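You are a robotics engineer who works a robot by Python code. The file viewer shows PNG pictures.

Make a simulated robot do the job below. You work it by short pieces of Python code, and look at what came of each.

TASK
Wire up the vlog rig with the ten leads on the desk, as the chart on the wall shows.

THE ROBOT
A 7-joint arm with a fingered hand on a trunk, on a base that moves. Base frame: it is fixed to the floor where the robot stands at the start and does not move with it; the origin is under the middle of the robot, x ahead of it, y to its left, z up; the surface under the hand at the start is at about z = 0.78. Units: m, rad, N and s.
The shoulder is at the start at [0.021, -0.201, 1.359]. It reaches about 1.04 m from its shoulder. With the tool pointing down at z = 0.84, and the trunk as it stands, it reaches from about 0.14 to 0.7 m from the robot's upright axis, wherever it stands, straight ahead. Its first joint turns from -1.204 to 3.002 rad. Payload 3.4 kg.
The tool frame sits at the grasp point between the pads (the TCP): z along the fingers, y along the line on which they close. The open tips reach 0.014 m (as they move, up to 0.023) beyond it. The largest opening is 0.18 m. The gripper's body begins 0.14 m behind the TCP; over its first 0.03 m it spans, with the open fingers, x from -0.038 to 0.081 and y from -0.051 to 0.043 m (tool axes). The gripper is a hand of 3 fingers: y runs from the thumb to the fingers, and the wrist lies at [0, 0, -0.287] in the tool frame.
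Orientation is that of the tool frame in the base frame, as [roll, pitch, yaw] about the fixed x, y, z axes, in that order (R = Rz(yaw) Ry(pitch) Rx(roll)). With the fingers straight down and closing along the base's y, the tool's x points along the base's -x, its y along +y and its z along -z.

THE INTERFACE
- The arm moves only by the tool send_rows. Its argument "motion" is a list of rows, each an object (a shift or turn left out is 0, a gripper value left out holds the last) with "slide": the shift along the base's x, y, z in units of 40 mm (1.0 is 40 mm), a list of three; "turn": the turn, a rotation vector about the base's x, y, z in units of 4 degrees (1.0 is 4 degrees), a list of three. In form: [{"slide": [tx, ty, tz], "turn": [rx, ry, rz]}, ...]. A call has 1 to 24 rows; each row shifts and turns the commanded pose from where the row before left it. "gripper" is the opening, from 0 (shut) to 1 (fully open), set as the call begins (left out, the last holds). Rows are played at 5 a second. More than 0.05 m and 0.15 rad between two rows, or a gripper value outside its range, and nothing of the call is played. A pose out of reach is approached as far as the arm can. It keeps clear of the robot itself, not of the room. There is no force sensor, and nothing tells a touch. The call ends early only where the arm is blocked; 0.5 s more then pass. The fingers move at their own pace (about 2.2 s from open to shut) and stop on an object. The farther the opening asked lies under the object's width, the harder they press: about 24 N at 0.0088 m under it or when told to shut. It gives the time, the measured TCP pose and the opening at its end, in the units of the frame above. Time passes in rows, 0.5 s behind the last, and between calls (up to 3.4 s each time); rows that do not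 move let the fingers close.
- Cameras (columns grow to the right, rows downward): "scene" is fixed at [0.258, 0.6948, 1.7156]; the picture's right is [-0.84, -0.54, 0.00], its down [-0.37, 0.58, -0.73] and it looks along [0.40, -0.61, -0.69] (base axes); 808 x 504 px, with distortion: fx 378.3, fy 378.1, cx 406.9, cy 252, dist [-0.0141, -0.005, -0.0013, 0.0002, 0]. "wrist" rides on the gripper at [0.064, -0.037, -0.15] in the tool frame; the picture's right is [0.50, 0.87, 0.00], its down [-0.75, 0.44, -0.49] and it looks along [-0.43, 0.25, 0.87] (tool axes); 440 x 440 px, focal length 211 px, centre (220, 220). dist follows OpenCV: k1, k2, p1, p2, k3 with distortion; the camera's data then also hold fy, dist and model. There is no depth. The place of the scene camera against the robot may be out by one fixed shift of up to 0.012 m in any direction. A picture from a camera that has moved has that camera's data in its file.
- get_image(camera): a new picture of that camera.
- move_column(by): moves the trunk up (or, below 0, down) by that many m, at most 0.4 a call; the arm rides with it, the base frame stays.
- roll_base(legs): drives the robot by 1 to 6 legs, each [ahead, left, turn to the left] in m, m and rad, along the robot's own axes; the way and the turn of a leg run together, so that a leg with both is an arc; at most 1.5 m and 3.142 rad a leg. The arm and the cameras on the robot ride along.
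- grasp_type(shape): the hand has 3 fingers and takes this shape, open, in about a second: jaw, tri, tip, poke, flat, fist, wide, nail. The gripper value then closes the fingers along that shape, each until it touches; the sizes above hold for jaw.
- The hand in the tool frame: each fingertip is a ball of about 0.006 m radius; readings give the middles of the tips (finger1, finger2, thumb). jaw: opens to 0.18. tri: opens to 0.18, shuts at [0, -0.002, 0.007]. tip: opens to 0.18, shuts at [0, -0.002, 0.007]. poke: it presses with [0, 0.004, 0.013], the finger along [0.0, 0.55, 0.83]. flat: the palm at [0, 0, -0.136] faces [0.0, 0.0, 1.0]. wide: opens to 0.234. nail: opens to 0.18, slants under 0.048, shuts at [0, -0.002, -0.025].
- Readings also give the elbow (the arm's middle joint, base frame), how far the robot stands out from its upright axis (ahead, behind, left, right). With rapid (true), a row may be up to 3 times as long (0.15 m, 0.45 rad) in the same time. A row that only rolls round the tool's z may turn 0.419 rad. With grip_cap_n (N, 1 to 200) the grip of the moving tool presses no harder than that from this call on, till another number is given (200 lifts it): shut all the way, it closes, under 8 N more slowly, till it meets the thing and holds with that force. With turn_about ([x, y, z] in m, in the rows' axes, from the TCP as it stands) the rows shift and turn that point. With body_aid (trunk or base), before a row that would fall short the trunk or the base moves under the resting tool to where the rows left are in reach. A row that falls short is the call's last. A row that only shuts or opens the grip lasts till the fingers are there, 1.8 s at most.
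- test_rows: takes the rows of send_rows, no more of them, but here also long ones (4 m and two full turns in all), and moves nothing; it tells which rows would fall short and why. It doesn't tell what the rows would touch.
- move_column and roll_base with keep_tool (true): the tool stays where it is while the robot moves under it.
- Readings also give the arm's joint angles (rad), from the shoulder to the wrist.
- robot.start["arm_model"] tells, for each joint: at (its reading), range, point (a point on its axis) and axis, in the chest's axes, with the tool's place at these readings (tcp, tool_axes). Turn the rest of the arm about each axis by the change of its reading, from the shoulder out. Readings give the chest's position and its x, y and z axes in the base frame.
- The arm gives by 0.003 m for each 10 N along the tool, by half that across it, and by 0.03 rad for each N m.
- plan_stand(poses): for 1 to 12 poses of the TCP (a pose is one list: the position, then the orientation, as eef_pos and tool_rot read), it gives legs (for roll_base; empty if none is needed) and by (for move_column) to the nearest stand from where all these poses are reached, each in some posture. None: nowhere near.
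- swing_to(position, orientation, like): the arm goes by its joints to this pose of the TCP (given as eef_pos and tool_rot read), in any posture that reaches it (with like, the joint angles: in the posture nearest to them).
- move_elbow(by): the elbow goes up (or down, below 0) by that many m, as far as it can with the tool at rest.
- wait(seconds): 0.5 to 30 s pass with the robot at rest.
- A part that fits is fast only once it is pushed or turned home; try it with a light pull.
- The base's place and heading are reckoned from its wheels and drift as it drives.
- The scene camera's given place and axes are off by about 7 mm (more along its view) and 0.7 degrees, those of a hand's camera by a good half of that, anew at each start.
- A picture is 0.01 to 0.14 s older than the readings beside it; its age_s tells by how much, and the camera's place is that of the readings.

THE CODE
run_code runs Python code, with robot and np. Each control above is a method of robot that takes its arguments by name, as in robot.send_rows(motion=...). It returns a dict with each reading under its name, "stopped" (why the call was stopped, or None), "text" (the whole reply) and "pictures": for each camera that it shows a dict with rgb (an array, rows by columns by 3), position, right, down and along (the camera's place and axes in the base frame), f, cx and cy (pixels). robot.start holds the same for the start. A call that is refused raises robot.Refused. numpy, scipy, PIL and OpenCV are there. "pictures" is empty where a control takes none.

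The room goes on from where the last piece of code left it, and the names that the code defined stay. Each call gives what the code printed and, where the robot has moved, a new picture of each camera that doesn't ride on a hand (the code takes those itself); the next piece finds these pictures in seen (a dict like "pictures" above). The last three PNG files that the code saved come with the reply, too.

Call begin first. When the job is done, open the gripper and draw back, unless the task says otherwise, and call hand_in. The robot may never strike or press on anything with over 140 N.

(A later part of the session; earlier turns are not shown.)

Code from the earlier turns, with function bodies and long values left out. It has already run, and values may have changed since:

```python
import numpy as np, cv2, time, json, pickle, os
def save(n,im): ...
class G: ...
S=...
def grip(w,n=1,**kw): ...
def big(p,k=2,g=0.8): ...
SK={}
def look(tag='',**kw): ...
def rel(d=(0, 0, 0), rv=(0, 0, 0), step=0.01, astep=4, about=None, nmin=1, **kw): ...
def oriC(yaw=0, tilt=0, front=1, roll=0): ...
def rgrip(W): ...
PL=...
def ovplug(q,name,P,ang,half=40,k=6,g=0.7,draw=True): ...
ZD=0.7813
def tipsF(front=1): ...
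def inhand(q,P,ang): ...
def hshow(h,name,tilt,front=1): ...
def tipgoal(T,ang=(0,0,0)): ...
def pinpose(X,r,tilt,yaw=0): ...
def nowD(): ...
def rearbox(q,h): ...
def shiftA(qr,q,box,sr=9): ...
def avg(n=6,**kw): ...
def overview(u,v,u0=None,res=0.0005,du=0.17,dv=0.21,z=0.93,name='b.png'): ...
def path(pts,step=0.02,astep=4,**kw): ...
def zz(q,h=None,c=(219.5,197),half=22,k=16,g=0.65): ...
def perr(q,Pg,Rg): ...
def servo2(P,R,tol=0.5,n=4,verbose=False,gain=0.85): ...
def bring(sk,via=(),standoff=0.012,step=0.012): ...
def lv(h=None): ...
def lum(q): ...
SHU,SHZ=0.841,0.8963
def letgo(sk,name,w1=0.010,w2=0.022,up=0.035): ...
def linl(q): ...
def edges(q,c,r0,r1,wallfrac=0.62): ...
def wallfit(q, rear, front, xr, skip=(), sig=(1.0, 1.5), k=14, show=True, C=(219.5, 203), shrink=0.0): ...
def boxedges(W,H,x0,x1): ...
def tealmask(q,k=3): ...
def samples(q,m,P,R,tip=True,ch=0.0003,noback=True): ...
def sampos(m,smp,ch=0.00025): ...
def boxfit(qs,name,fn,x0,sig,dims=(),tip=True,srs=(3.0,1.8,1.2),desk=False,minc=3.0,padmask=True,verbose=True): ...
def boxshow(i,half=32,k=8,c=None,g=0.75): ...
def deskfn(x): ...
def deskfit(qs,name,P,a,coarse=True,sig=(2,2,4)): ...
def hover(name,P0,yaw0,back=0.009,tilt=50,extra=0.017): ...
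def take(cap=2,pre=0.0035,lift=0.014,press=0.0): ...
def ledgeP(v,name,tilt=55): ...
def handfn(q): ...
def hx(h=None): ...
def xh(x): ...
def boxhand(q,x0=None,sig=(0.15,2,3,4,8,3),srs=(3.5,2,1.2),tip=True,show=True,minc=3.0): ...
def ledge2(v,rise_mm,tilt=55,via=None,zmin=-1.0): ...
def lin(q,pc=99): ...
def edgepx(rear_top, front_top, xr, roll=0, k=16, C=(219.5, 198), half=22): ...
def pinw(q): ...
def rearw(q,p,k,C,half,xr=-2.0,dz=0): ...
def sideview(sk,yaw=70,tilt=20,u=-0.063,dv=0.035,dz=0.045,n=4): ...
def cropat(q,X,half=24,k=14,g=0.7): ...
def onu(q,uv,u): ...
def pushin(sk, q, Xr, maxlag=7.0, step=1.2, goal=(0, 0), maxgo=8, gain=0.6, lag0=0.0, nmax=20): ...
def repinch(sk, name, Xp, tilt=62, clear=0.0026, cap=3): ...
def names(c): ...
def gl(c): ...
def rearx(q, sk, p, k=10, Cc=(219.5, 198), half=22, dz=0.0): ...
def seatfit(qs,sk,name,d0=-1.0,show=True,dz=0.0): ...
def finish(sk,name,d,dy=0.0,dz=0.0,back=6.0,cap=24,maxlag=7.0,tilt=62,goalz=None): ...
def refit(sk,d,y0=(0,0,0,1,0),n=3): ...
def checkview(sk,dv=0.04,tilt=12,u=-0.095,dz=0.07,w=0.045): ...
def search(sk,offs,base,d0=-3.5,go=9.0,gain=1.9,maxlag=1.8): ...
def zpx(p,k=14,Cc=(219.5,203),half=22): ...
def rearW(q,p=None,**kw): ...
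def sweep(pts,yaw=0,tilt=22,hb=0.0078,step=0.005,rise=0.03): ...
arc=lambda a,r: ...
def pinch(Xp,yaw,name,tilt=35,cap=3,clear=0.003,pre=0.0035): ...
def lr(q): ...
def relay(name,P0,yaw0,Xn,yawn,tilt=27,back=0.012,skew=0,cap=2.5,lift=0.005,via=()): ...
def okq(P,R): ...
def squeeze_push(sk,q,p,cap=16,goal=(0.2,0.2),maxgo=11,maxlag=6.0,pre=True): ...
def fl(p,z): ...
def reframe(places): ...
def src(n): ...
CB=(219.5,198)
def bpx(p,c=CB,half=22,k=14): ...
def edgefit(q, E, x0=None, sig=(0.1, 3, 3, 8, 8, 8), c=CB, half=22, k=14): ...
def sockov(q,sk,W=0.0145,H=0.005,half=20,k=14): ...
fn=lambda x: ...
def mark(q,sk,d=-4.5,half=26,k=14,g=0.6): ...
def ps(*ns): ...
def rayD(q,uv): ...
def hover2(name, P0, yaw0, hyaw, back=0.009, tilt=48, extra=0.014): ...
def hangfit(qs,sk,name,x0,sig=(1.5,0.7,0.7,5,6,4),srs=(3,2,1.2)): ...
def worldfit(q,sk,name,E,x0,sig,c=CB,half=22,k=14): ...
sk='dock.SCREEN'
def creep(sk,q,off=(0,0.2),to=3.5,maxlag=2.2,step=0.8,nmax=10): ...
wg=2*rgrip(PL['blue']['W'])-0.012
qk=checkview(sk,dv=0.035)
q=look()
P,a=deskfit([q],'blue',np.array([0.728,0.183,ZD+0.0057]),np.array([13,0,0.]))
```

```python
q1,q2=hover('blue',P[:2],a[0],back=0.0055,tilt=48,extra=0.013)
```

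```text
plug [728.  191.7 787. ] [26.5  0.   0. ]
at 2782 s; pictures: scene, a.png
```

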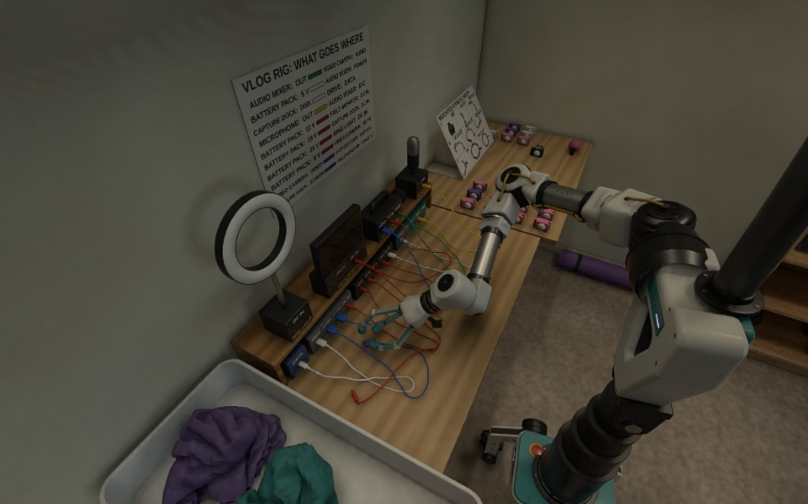

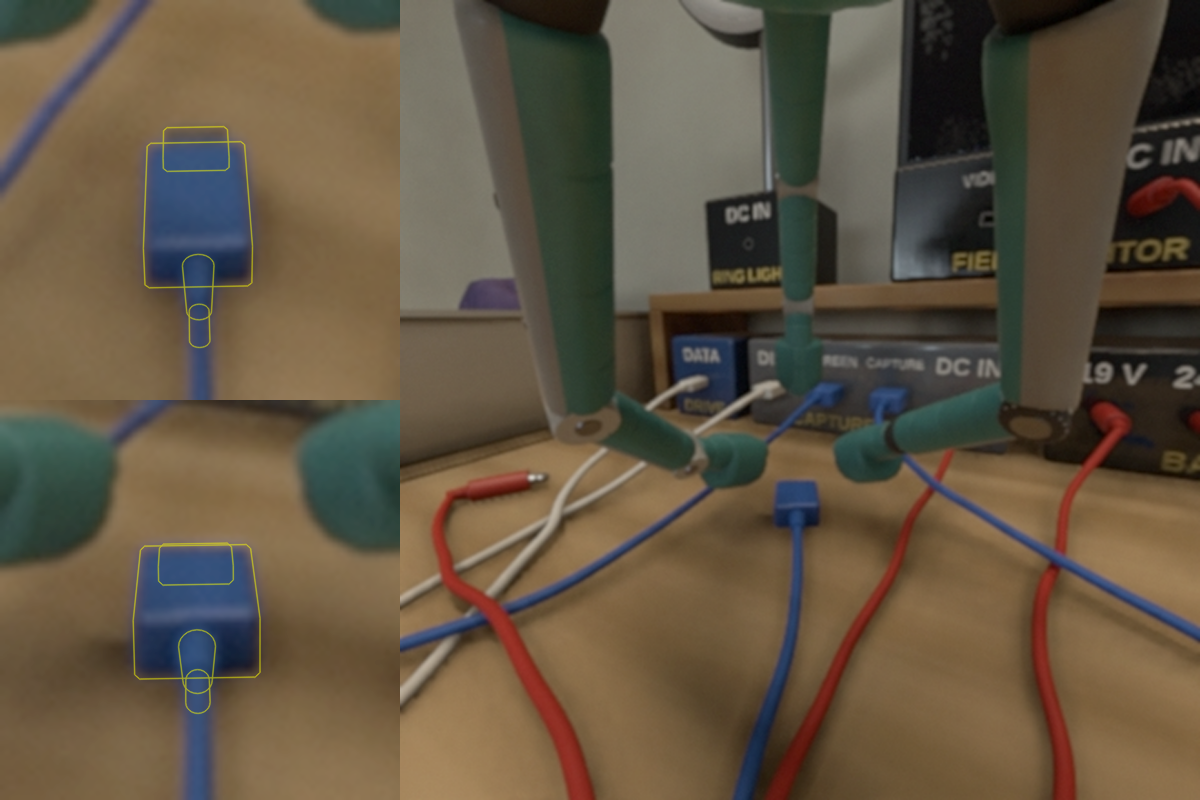

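```python
qd=take(cap=3,pre=0.004,cap2=6,lift=0.012)
hb=S.h;sk='mon.VIDEO';S.ang=(0,0,0)
path([(np.array([0.715,0.175,0.835]),oriC(15,48,1)),(np.array([0.745,0.16,0.875]),oriC(4,48,1))],step=0.01)
q=avg(4);print(tipsF(),S.r['width'],shiftA(qd,q,rearbox(qd,hb),7).round(2))
save('a.png',np.hstack([zz(qd,hb,c=CB,k=14,half=22,g=0.6),zz(q,hb,c=CB,k=14,half=22,g=0.6)]))
```

```text
shut [ 0.   0.1 -1. ] 0.0213 [[-6.7, -15.2, 6.5], [9.6, -0.1, 6.7], [-8.4, 15.4, 7.4]]
 firm [-0.3  0.5 -1.1] 0.0186 [[-7.5, -16.2, 8.1], [7.8, -0.3, 4.3], [-8.1, 14.4, 7.3]]
 lifted [ 0.   0.3 10.4] 0.0188 [[-8.5, -14.7, 8.1], [7.8, 0.6, 5.8], [-8.7, 15.4, 6.7]]
 on desk tip [ 28.47   0.3  -12.18] rear [ -6.42   0.51 -12.25] ang [-0.34  0.12 -0.07] [-0.4  0.9  0. ]
 shift [-0.48 -0.6   0.95]
[[-8.5, -14.7, 8.1], [7.8, 0.6, 5.8], [-8.7, 15.4, 6.7]] 0.0188 [-0.68 -0.12  0.92]
at 2793 s; pictures: scene, b.png, a.png
```

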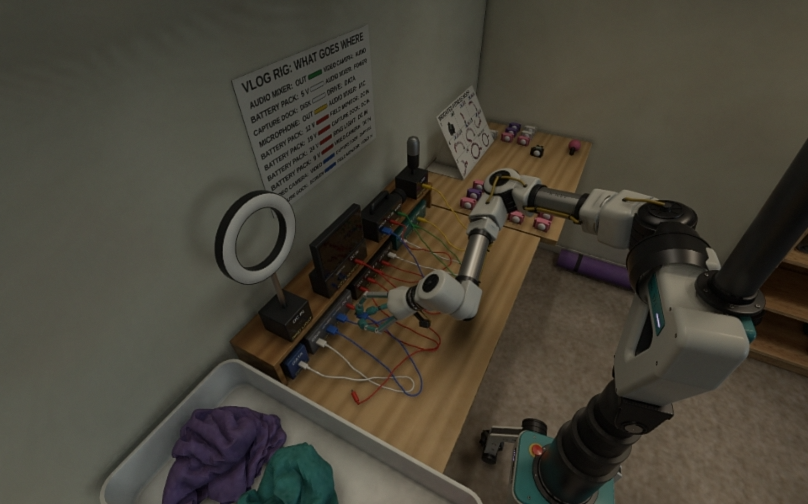

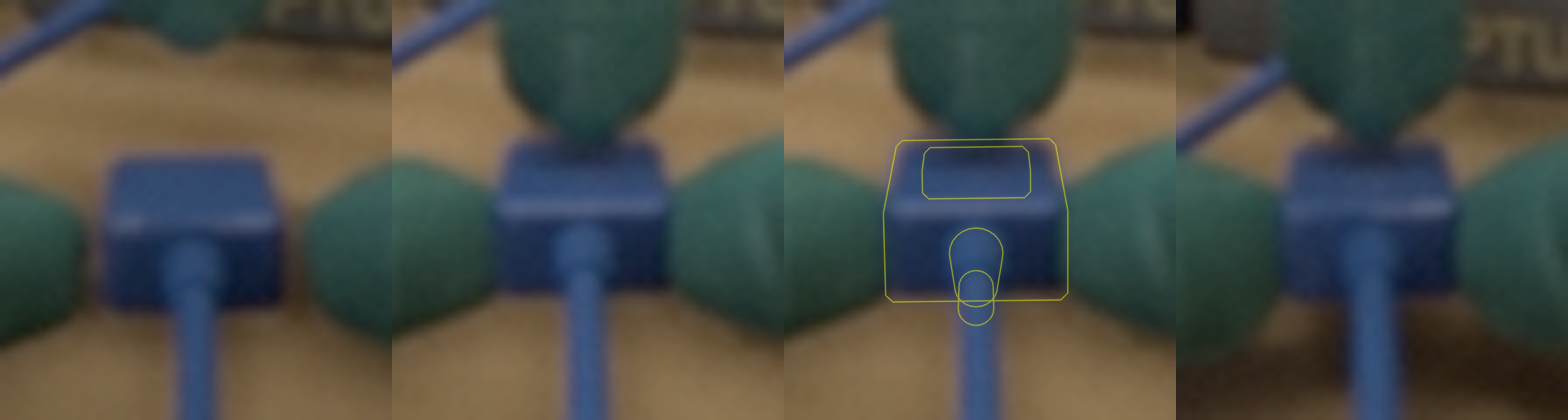

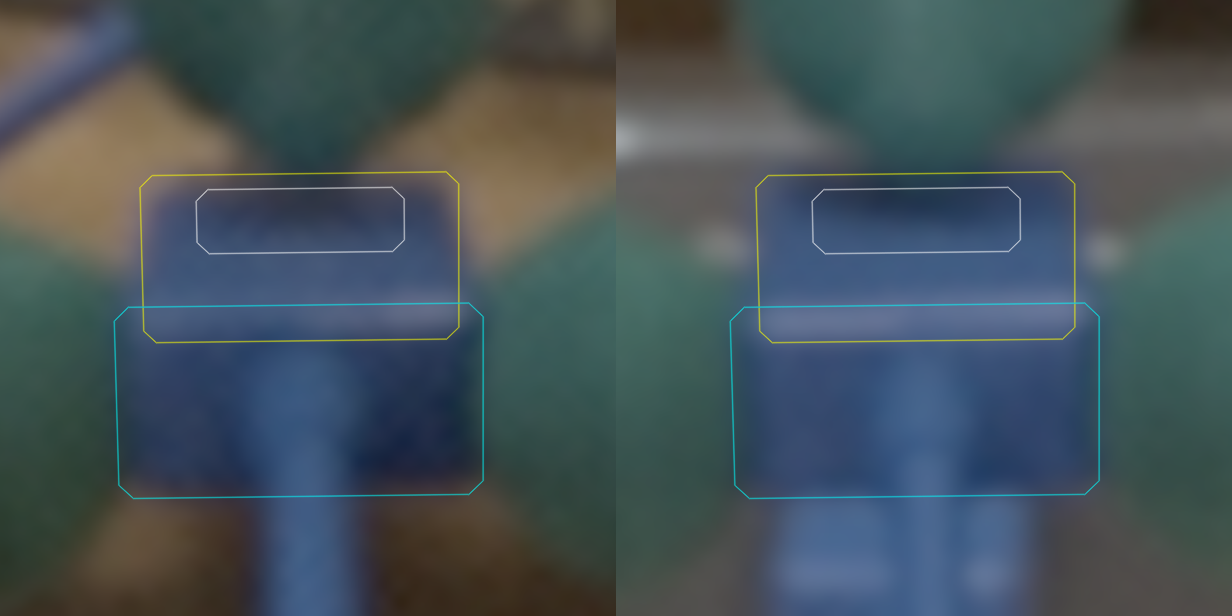

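```python
R=oriC(0,48,1)
path([(np.array([0.77,0.18,0.93]),R),(np.array([0.797,0.2,0.975]),R),(np.array([0.79,0.2,0.972]),R)],step=0.01)
qw=avg(8);print(tipsF(),S.r['width'])
save('a.png',np.hstack([zz(qw,None,c=CB,k=14,half=22,g=0.6),cv2.resize(np.ascontiguousarray(big(qw,2)[::-1,::-1]),(616,616))]))
```

```text
[[-8.5, -14.7, 8.1], [7.8, 0.6, 5.8], [-8.7, 15.4, 6.7]] 0.019
at 2796 s; pictures: scene, a.png
```

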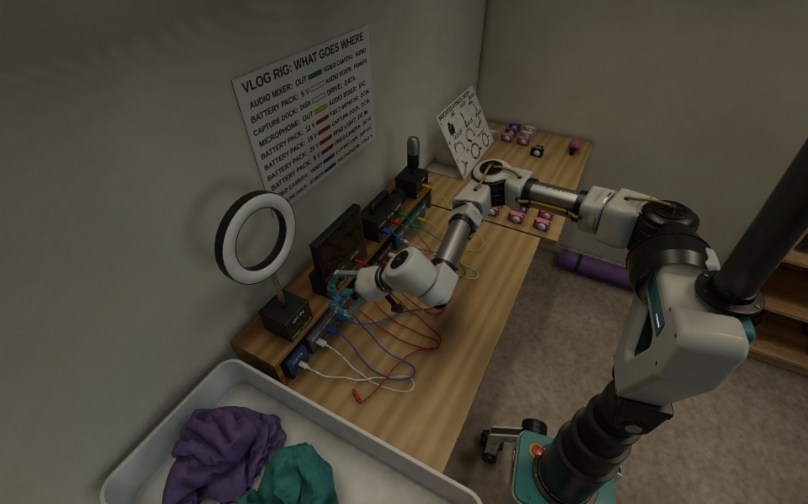

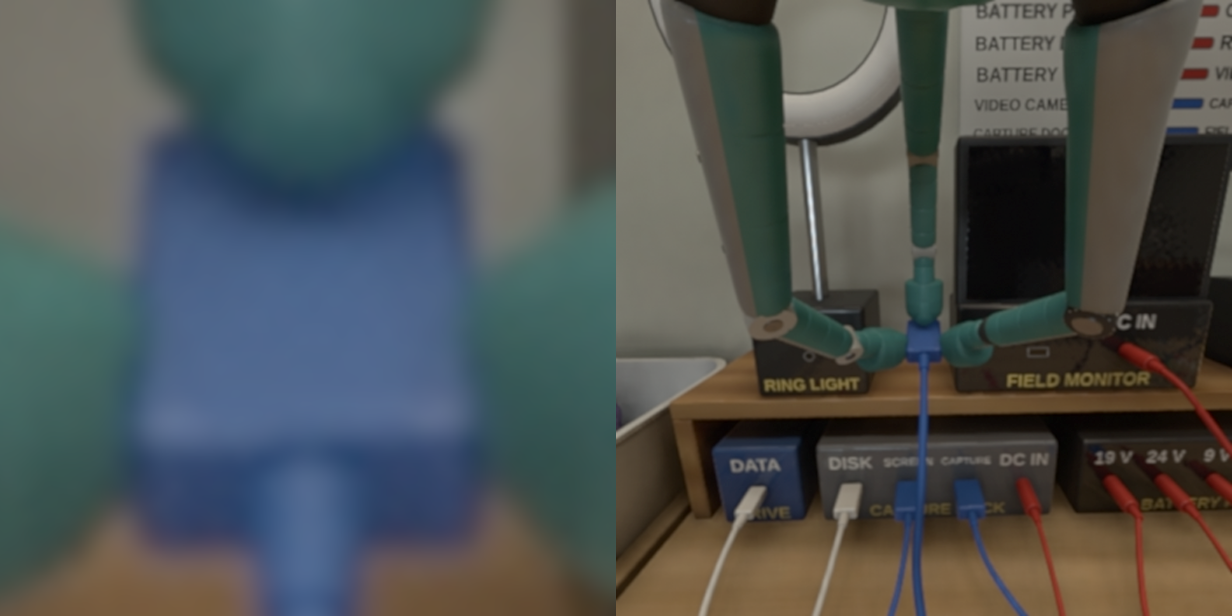

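```python
m=PL['blue'];r=rgrip(m['W']);print(SHU,SHZ,r)
Pl,Rl=pinpose([SHU-0.005,0.203,SHZ+0.0038],r,50,0);print(Pl,okq(Pl,Rl))
path([(Pl+[-0.003,0,0.03],Rl),(Pl+[0,0,0.018],Rl)],step=0.01)
q=servo2(Pl+[0,0,0.015],Rl,tol=0.6,n=2);ims=[zz(q,None,c=CB,k=7,half=28)]
grip(max(wg-0.009,0),n=1,grip_cap_n=2.5)
for k in range(9):
    rel([0,0,-0.002]);q=look();e=perr(q,Pl,Rl)[0];print(e,tipsF(),S.r['width'])
    if k in (2,4,6): ims.append(zz(q,None,c=CB,k=7,half=28))
    if e[2]<0.6: break
q=avg(3);ims.append(zz(q,None,c=CB,k=7,half=28))
save('a.png',np.hstack(ims[-4:]));save('b.png',zz(q,None,c=CB,k=14,half=22,g=0.6))
```

```text
0.841 0.8963 0.018764434180138567
[0.8367 0.203  0.9118] True
[ 0.61  0.08 13.07] [[-8.6, -15.8, 7.1], [9.2, -0.1, 5.4], [-8.7, 15.4, 6.7]] 0.0201
[ 0.31 -0.24 11.75] [[-10.0, -15.9, 7.1], [9.2, -0.1, 5.4], [-8.7, 15.4, 6.7]] 0.0208
[ 0.31 -0.69  9.26] [[-10.0, -15.9, 7.1], [9.2, -0.1, 5.4], [-8.7, 15.4, 6.7]] 0.0208
[-0.25  0.01  7.62] [[-10.0, -15.9, 7.1], [9.2, -0.1, 5.4], [-8.7, 15.4, 6.7]] 0.0204
[ 0.17 -0.33  4.92] [[-8.4, -15.1, 7.9], [9.2, -0.1, 5.4], [-8.7, 15.4, 6.7]] 0.0203
[-0.09 -0.27  3.61] [[-8.4, -15.1, 7.9], [9.2, -0.1, 5.4], [-8.7, 15.4, 6.7]] 0.0209
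[ 0.12 -0.39  2.39] [[-6.9, -15.9, 7.0], [9.7, 0.3, 5.7], [-8.7, 15.4, 6.7]] 0.0211
[-0.2  -0.41  2.28] [[-6.9, -15.9, 7.0], [9.7, 0.3, 5.7], [-8.7, 15.4, 6.7]] 0.0211
[-0.33 -0.43  1.95] [[-6.9, -15.9, 7.0], [10.6, -0.6, 6.6], [-8.2, 14.0, 6.7]] 0.0211
at 2805 s; pictures: scene, a.png, b.png
```

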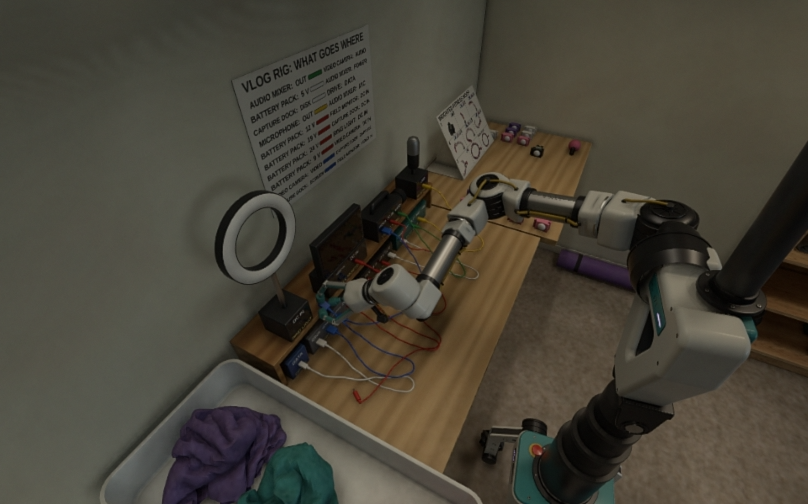

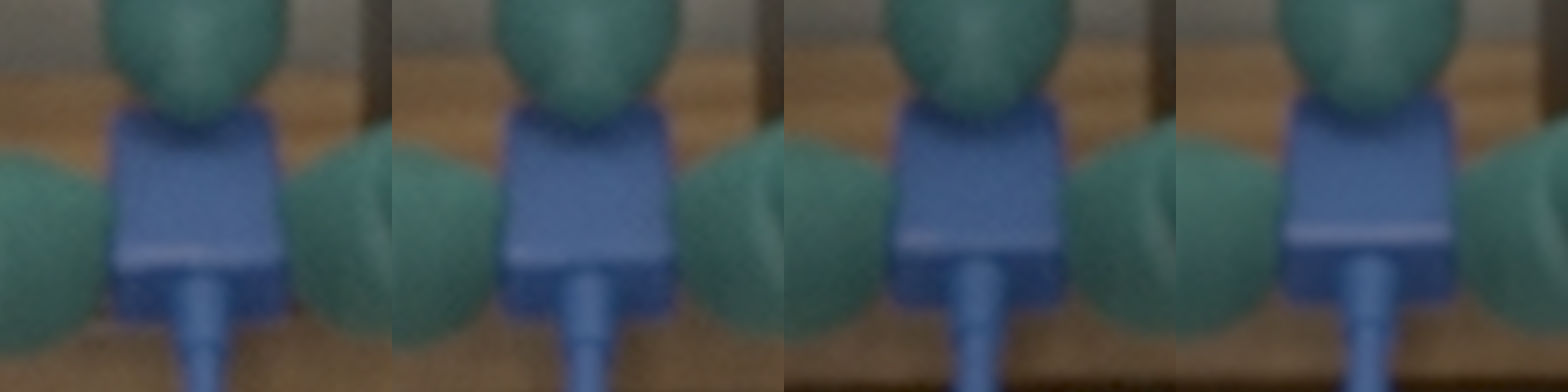

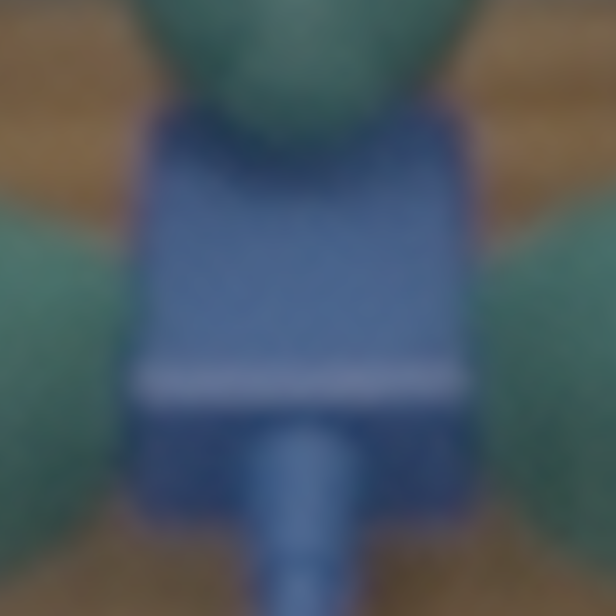

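```python
rel([0,0,0.012],step=0.004)
Pl,Rl=pinpose([SHU+0.009,0.203,SHZ+0.0072],r,50,0)
q=servo2(Pl+[0,0,0.008],Rl,tol=0.6,n=2);ims=[zz(q,None,c=CB,k=7,half=28)]
for k in range(7):
    rel([0,0,-0.002]);q=look();e=perr(q,Pl,Rl)[0];print(e,tipsF(),S.r['width'])
    if k in (1,3): ims.append(zz(q,None,c=CB,k=7,half=28))
    if e[2]<-0.3 or (k>=4 and e[2]+0.002*0>8-2*(k+1)+2.5): break
q=avg(3);ims.append(zz(q,None,c=CB,k=7,half=28))
save('a.png',np.hstack(ims[-4:]));save('b.png',np.hstack([zz(q,None,c=CB,k=14,half=22,g=0.6),cv2.resize(np.ascontiguousarray(big(q,2)[::-1,::-1]),(616,616))]))
```

```text
[ 0.3  -1.14  7.33] [[-7.8, -16.9, 6.8], [10.5, -0.2, 5.3], [-8.5, 14.3, 7.0]] 0.0204
[ 0.57 -0.74  4.79] [[-7.8, -16.9, 6.8], [10.5, -0.2, 5.3], [-8.5, 14.3, 7.0]] 0.0204
[ 0.36 -1.12  3.73] [[-7.8, -16.9, 6.8], [10.5, -0.2, 5.3], [-8.5, 14.3, 7.0]] 0.0204
[ 0.71 -1.33  2.47] [[-6.3, -15.9, 6.7], [10.5, -0.2, 5.3], [-8.5, 14.3, 7.0]] 0.0204
[ 1.58 -1.49  0.28] [[-5.6, -17.2, 7.2], [10.5, -0.2, 5.3], [-8.0, 14.0, 7.1]] 0.0204
[ 1.22 -1.24 -0.6 ] [[-5.6, -17.2, 7.2], [10.5, -0.2, 5.3], [-8.0, 14.0, 7.1]] 0.0204
at 2811 s; pictures: scene, a.png, b.png
```

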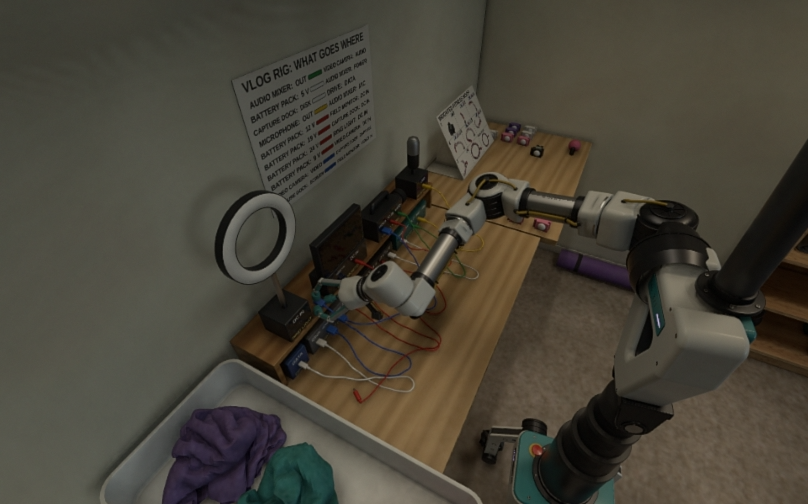

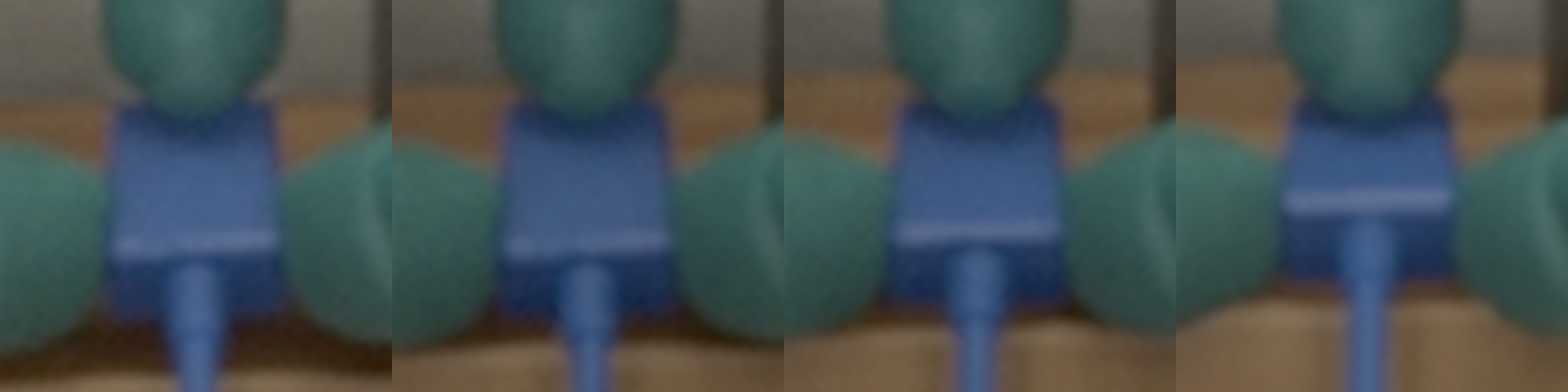

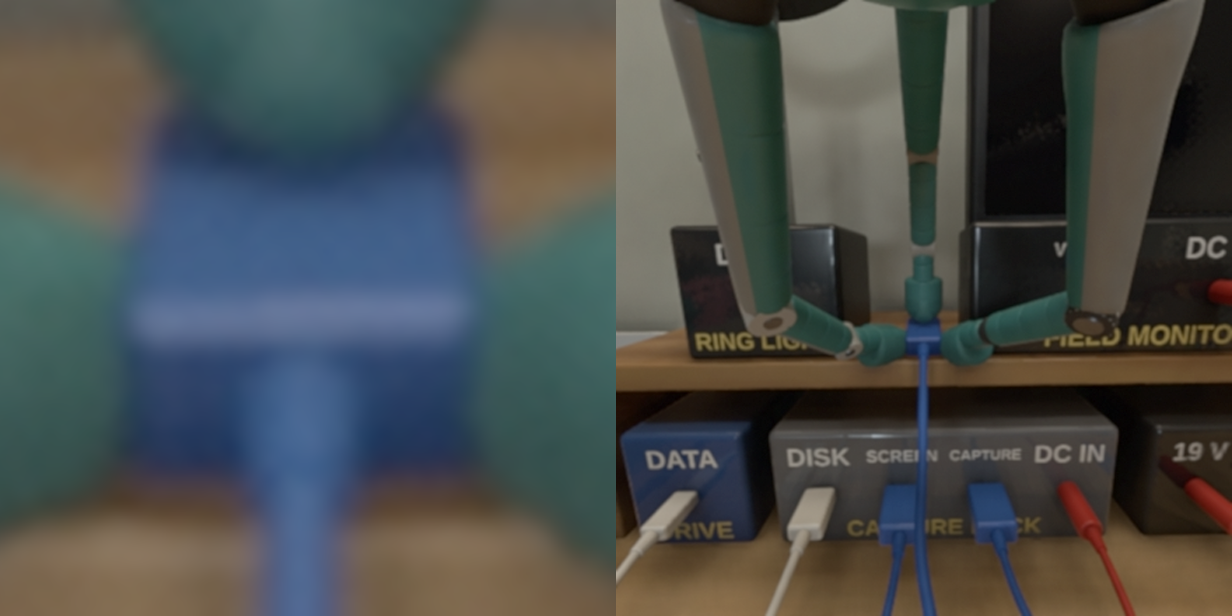

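```python
grip(max(wg-0.0095,0),n=4,grip_cap_n=12);qa=avg(3);print(tipsF(),S.r['width'],perr(qa,Pl,Rl)[0])
save('a.png',zz(qa,None,c=CB,k=14,half=22,g=0.6))
```

```text
[[-5.9, -14.2, 7.2], [3.8, -1.3, 4.1], [-8.4, 14.2, 6.2]] 0.0199 [ 0.71 -0.78 -1.77]
at 2813 s; pictures: scene, a.png
```

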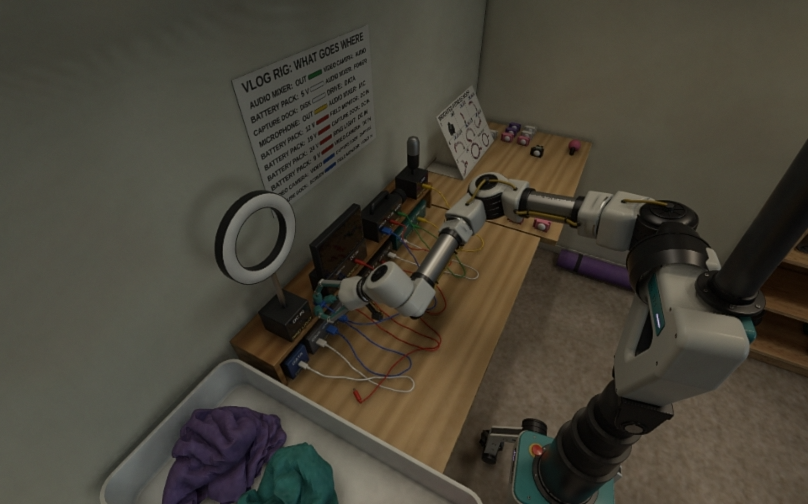

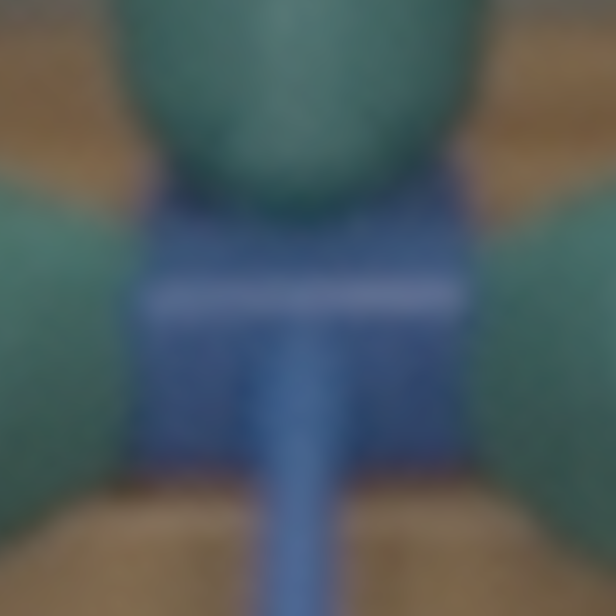

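```python
S.tilt=50
Ps=np.array([SHU+0.030,0.202,SHZ+m['H']/2]);x0=hx(inhand(qa,Ps,np.zeros(3)));print(x0)
best=None
for dx in (-4,-2,0,2,4):
    xx=x0.copy();xx[0]+=dx
    edgefit(qa,dict(rt=[(150,296),(450,291)],rb=[(160,478),(430,474)],lt=[(148,200)],gt=[(467,200)],rl=[(127,400)],rr=[(476,400)]),x0=xx,sig=(0.05,3,3,4,0.5,4))
    print(dx,'height over shelf',round((rearW(qa)[2]-m['H']/2-SHZ)*1000,2))
rel([0,0,0.01],step=0.004);rel([-0.035,0,0.025],step=0.01)
qw=avg(6);print(tipsF(),S.r['width'])
save('a.png',zz(qw,None,c=CB,k=14,half=22,g=0.6))
```

```text
[ 19.578   -0.3129 -11.5474  -0.1984  -0.2268  -0.106 ]
   tip [ 23.88  -0.51 -10.09] rear [-11.01   0.41  -9.93] ang [-1.53 -0.26 -0.59] infl -0.57 sd [0.  0.3 0.3 0.7 0.5 0.9 0.1] res [-0.1 -0.1  0.1  0.1 -0.   0.  -0.3  0.3]
-4 height over shelf 1.5
   tip [ 25.88  -0.52 -10.71] rear [ -9.01   0.41 -10.57] ang [-1.53 -0.22 -0.58] infl -0.48 sd [0.  0.3 0.3 0.7 0.5 0.9 0.1] res [-0.  -0.1  0.1  0.  -0.1  0.1 -0.2  0.3]
-2 height over shelf 0.87
   tip [ 27.88  -0.52 -11.33] rear [ -7.01   0.41 -11.21] ang [-1.53 -0.19 -0.57] infl -0.39 sd [0.  0.3 0.3 0.8 0.5 0.9 0.1] res [ 0.  -0.   0.   0.  -0.1  0.1 -0.2  0.2]
0 height over shelf 0.23
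   tip [ 29.88  -0.53 -11.95] rear [ -5.01   0.4  -11.85] ang [-1.53 -0.16 -0.55] infl -0.30 sd [0.  0.3 0.3 0.8 0.5 0.9 0.1] res [ 0.   0.   0.  -0.  -0.1  0.1 -0.2  0.2]
2 height over shelf -0.4
   tip [ 31.88  -0.53 -12.57] rear [ -3.01   0.4  -12.49] ang [-1.53 -0.13 -0.54] infl -0.21 sd [0.  0.3 0.3 0.8 0.5 0.9 0.1] res [ 0.1  0.  -0.  -0.  -0.1  0.2 -0.1  0.1]
4 height over shelf -1.03
[[-7.3, -15.1, 7.2], [5.6, -0.6, 3.8], [-8.0, 13.8, 6.8]] 0.0206
at 2815 s; pictures: scene, a.png
```

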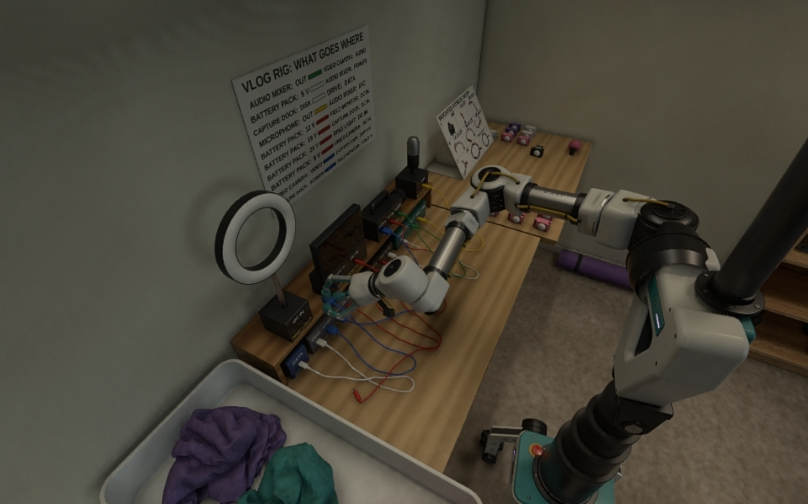

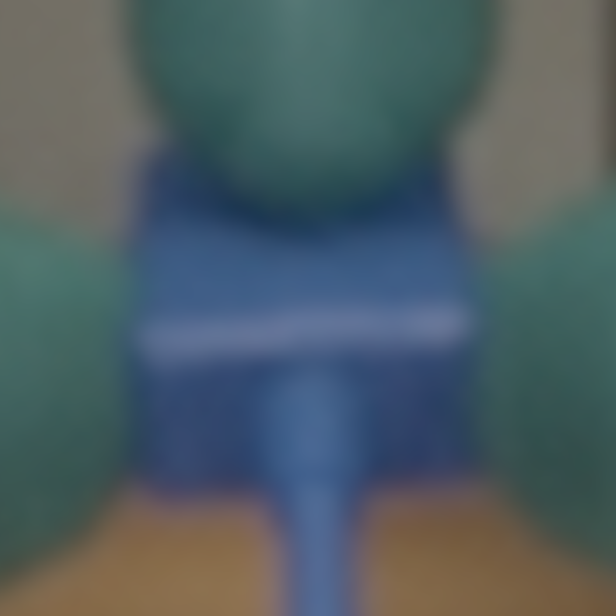

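```python
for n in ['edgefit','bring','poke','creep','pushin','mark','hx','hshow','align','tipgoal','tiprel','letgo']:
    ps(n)
print(nowD())
```

```text
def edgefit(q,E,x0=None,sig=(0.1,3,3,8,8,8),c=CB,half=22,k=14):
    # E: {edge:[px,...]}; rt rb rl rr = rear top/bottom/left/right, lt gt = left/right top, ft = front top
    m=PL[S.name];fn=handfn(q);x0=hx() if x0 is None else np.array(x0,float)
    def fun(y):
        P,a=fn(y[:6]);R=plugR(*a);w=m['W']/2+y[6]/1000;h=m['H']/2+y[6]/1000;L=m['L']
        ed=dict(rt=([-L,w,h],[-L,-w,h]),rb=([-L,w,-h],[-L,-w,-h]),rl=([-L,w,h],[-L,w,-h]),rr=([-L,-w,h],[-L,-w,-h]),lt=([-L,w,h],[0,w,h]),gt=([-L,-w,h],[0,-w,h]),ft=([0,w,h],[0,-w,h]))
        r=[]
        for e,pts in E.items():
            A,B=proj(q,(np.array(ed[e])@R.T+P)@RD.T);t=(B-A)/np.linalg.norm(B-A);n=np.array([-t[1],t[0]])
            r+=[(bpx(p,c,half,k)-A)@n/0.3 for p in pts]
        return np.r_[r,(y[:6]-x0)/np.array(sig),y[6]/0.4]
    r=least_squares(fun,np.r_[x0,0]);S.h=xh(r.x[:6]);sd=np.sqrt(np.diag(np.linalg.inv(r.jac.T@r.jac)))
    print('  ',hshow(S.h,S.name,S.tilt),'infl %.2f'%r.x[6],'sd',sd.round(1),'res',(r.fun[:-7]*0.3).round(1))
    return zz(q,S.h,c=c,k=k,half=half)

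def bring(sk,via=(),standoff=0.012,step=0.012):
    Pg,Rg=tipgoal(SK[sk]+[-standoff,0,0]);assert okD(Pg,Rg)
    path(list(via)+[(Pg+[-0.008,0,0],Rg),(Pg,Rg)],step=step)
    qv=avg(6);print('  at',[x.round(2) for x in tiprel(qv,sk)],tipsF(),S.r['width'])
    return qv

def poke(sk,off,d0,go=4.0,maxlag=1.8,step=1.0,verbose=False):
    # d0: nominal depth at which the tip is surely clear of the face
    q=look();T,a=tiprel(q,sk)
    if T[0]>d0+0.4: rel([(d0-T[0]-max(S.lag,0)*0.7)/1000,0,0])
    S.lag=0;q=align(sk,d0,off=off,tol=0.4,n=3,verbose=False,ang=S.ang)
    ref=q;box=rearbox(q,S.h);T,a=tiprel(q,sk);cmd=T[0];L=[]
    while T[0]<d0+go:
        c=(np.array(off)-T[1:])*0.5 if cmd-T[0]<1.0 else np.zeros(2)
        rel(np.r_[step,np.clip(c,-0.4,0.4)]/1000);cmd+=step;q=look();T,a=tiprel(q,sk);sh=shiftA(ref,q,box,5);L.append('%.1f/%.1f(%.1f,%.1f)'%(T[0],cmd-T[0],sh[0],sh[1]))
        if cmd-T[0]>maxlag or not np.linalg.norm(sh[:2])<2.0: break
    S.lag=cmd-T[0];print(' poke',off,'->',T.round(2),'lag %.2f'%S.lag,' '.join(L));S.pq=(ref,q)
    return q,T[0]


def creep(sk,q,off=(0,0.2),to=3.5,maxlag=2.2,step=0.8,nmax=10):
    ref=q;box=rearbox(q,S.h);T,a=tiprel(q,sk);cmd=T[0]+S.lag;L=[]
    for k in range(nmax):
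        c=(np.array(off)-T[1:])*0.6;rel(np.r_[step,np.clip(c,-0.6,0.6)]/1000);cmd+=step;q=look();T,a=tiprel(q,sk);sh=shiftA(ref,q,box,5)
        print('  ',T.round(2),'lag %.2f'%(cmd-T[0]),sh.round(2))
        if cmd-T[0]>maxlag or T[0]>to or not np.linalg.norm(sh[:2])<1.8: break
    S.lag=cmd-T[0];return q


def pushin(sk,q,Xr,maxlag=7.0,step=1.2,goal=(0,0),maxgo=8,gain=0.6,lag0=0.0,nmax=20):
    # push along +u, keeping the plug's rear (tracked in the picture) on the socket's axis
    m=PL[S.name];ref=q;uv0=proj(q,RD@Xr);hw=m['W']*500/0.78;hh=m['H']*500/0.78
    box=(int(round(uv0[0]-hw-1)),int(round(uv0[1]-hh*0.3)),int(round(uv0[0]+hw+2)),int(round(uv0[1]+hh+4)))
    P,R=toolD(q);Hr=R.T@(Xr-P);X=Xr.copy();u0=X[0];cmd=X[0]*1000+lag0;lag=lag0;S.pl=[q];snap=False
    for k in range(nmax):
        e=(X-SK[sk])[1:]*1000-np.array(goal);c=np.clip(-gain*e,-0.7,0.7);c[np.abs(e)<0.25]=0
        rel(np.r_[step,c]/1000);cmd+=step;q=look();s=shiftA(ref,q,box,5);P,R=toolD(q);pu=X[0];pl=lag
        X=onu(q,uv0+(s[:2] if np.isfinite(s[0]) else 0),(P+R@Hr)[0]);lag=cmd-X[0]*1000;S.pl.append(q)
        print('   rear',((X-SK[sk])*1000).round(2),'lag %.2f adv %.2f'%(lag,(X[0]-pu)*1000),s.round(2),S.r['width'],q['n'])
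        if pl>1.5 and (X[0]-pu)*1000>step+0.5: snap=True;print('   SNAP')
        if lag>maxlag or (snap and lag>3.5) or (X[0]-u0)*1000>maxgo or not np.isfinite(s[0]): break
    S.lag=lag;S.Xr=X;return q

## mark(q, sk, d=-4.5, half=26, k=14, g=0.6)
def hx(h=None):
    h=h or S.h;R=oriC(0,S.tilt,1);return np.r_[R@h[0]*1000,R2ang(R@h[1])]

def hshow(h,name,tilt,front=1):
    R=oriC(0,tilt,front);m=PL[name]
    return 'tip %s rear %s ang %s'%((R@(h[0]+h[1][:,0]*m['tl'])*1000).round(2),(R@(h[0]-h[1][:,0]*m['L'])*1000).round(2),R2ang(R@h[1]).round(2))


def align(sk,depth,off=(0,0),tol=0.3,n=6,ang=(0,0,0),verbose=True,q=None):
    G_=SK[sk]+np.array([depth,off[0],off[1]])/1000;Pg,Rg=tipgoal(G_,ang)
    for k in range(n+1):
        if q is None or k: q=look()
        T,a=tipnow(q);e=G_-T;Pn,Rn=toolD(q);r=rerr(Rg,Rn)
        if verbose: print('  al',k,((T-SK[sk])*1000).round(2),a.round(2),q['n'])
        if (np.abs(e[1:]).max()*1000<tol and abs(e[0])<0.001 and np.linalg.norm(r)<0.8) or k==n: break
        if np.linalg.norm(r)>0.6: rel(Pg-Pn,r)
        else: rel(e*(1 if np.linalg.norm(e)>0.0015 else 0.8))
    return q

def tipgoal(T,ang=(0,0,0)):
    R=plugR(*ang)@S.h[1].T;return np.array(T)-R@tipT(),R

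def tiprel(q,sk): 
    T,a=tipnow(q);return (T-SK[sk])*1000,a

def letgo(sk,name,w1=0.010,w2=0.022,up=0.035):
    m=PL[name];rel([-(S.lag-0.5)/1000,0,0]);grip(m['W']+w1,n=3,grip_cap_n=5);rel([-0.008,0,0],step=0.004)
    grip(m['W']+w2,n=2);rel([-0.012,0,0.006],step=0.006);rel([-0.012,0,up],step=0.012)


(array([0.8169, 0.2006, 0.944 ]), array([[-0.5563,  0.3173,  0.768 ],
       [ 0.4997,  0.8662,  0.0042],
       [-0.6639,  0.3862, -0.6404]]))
at 2815 s; pictures: none, as the robot has not moved
```

```python
print(hshow(S.h,S.name,S.tilt))
qw=avg(6)
im=zz(qw,None,c=CB,k=14,half=22)
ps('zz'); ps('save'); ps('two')
print(type(im))
```

```text
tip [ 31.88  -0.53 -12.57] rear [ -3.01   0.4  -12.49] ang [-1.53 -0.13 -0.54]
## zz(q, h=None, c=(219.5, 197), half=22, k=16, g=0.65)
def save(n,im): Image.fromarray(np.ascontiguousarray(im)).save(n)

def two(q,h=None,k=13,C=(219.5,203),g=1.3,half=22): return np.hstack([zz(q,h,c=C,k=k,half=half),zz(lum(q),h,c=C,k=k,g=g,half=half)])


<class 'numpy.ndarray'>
at 2815 s; pictures: none, as the robot has not moved
```

```python
save('a.png',im); save('b.png',big(qw) if False else qw['rgb'].astype(np.uint8))
```

```text
at 2815 s; pictures: a.png, b.png
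```

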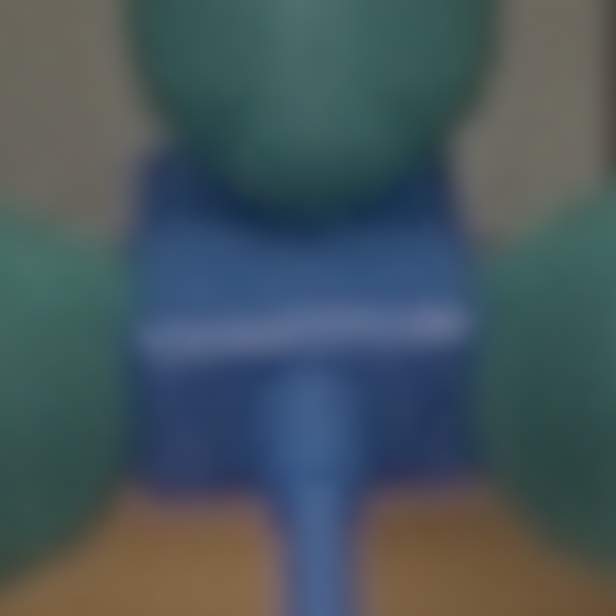

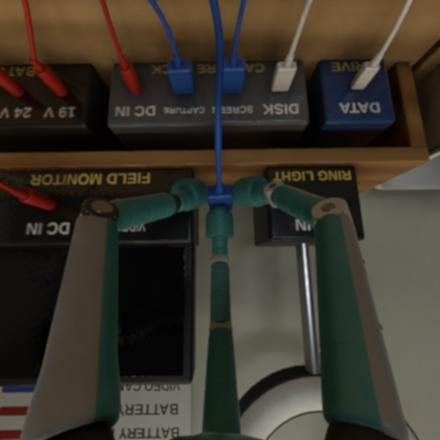

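```python
x0=hx();x0[0]=20.1;print(x0.round(2))
im=edgefit(qw,dict(rt=[(155,343),(455,319)],rb=[(165,499),(440,481)],lt=[(140,180)],gt=[(452,170),(472,250)],ft=[(155,148),(440,128)],rl=[(130,420)],rr=[(484,400)]),x0=x0)
save('a.png',im)
```

```text
[ 20.1   -0.31 -12.55  -1.53  -0.13  -0.54]
   tip [28.27  0.38 -6.84] rear [ -6.07   0.01 -13.04] ang [ 0.62 10.23 -3.41] infl -0.48 sd [0.1 0.3 0.2 0.8 0.6 0.8 0.1] res [ 0.3  0.1 -0.2 -0.2  0.1 -0.2  0.3  0.   0.   0.3 -0.1]
at 2815 s; pictures: a.png
```

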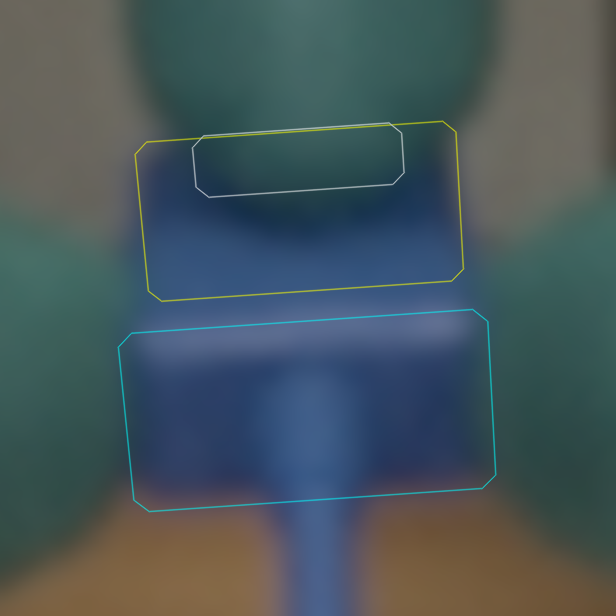

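```python
sk='mon.VIDEO'
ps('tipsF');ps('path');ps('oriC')
Pg,Rg=tipgoal(SK[sk]+[-0.012,0,0]);print(SK[sk],Pg,Rg.round(3),okq(Pg,Rg))
Pg2,Rg2=tipgoal(SK[sk]+[0.0083,0,0]);print(Pg2)
print(tipsF())
```

```text
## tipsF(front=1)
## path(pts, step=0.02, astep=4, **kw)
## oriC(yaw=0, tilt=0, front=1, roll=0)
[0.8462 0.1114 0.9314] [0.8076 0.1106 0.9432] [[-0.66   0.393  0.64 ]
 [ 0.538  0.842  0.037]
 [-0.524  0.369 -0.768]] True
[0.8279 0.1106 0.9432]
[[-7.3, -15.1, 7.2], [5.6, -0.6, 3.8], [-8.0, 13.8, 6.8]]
at 2815 s; pictures: scene
```

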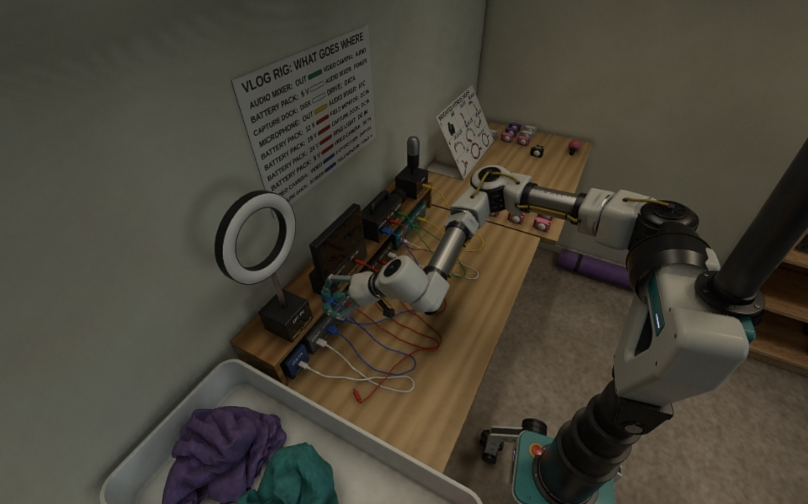

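```python
Pn,Rn=nowD()
qv=bring(sk,via=[(np.array([0.797,0.200,0.945]),Rn),(np.array([0.795,0.13,0.944]),Rg)],standoff=0.012,step=0.016)
im=zz(qv,S.h,c=CB,k=14,half=22)
save('a.png',np.hstack([im,zz(qv,None,c=CB,k=14,half=22)]));save('b.png',zz(qv,None,c=(219.5,200),k=6,half=55))
```

```text
at [array([-12.48,   1.96,   2.36]), array([-0.02,  0.07, -0.12])] [[-7.3, -15.1, 7.2], [5.6, -0.6, 3.8], [-8.0, 13.8, 6.8]] 0.0206
at 2817 s; pictures: scene, a.png, b.png
```

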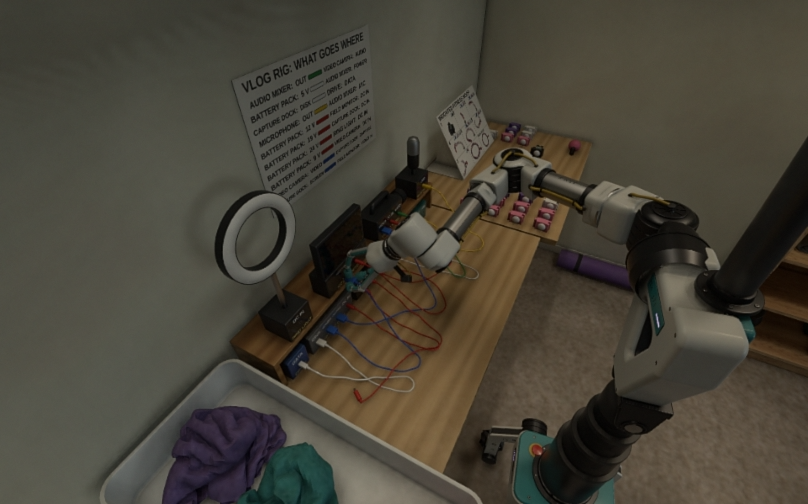

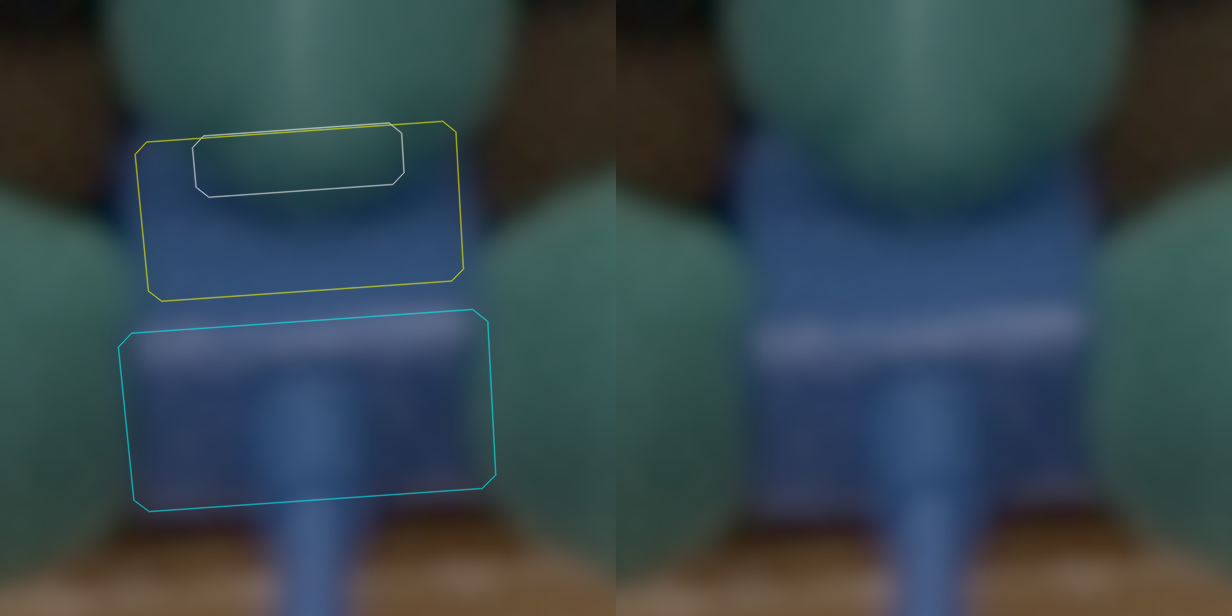

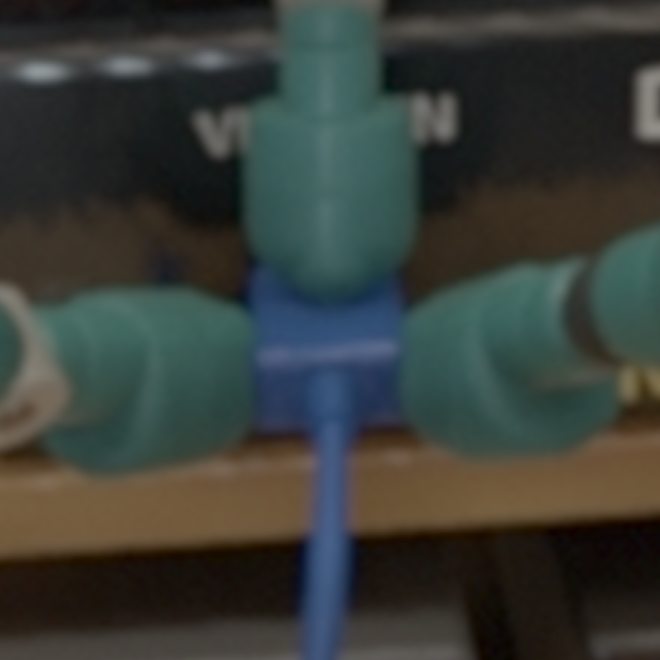

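```python
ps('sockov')
a=qv['rgb'].astype(float)
bl=np.clip((a[...,2]-a[...,1]*0.9)*6+60,0,255)
qq=dict(qv);qq['rgb']=np.dstack([bl]*3)
save('a.png',np.hstack([zz(qq,None,c=CB,k=14,half=22,g=1),zz(lum(qv),None,c=CB,k=14,half=22,g=0.8)]))
```

```text
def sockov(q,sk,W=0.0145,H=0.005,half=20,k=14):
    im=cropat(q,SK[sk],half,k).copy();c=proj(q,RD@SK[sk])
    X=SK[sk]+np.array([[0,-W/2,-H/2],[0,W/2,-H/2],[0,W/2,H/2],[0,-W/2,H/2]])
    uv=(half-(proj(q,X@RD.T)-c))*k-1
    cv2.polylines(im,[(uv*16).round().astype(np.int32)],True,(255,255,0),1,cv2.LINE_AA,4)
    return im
at 2817 s; pictures: a.png
```

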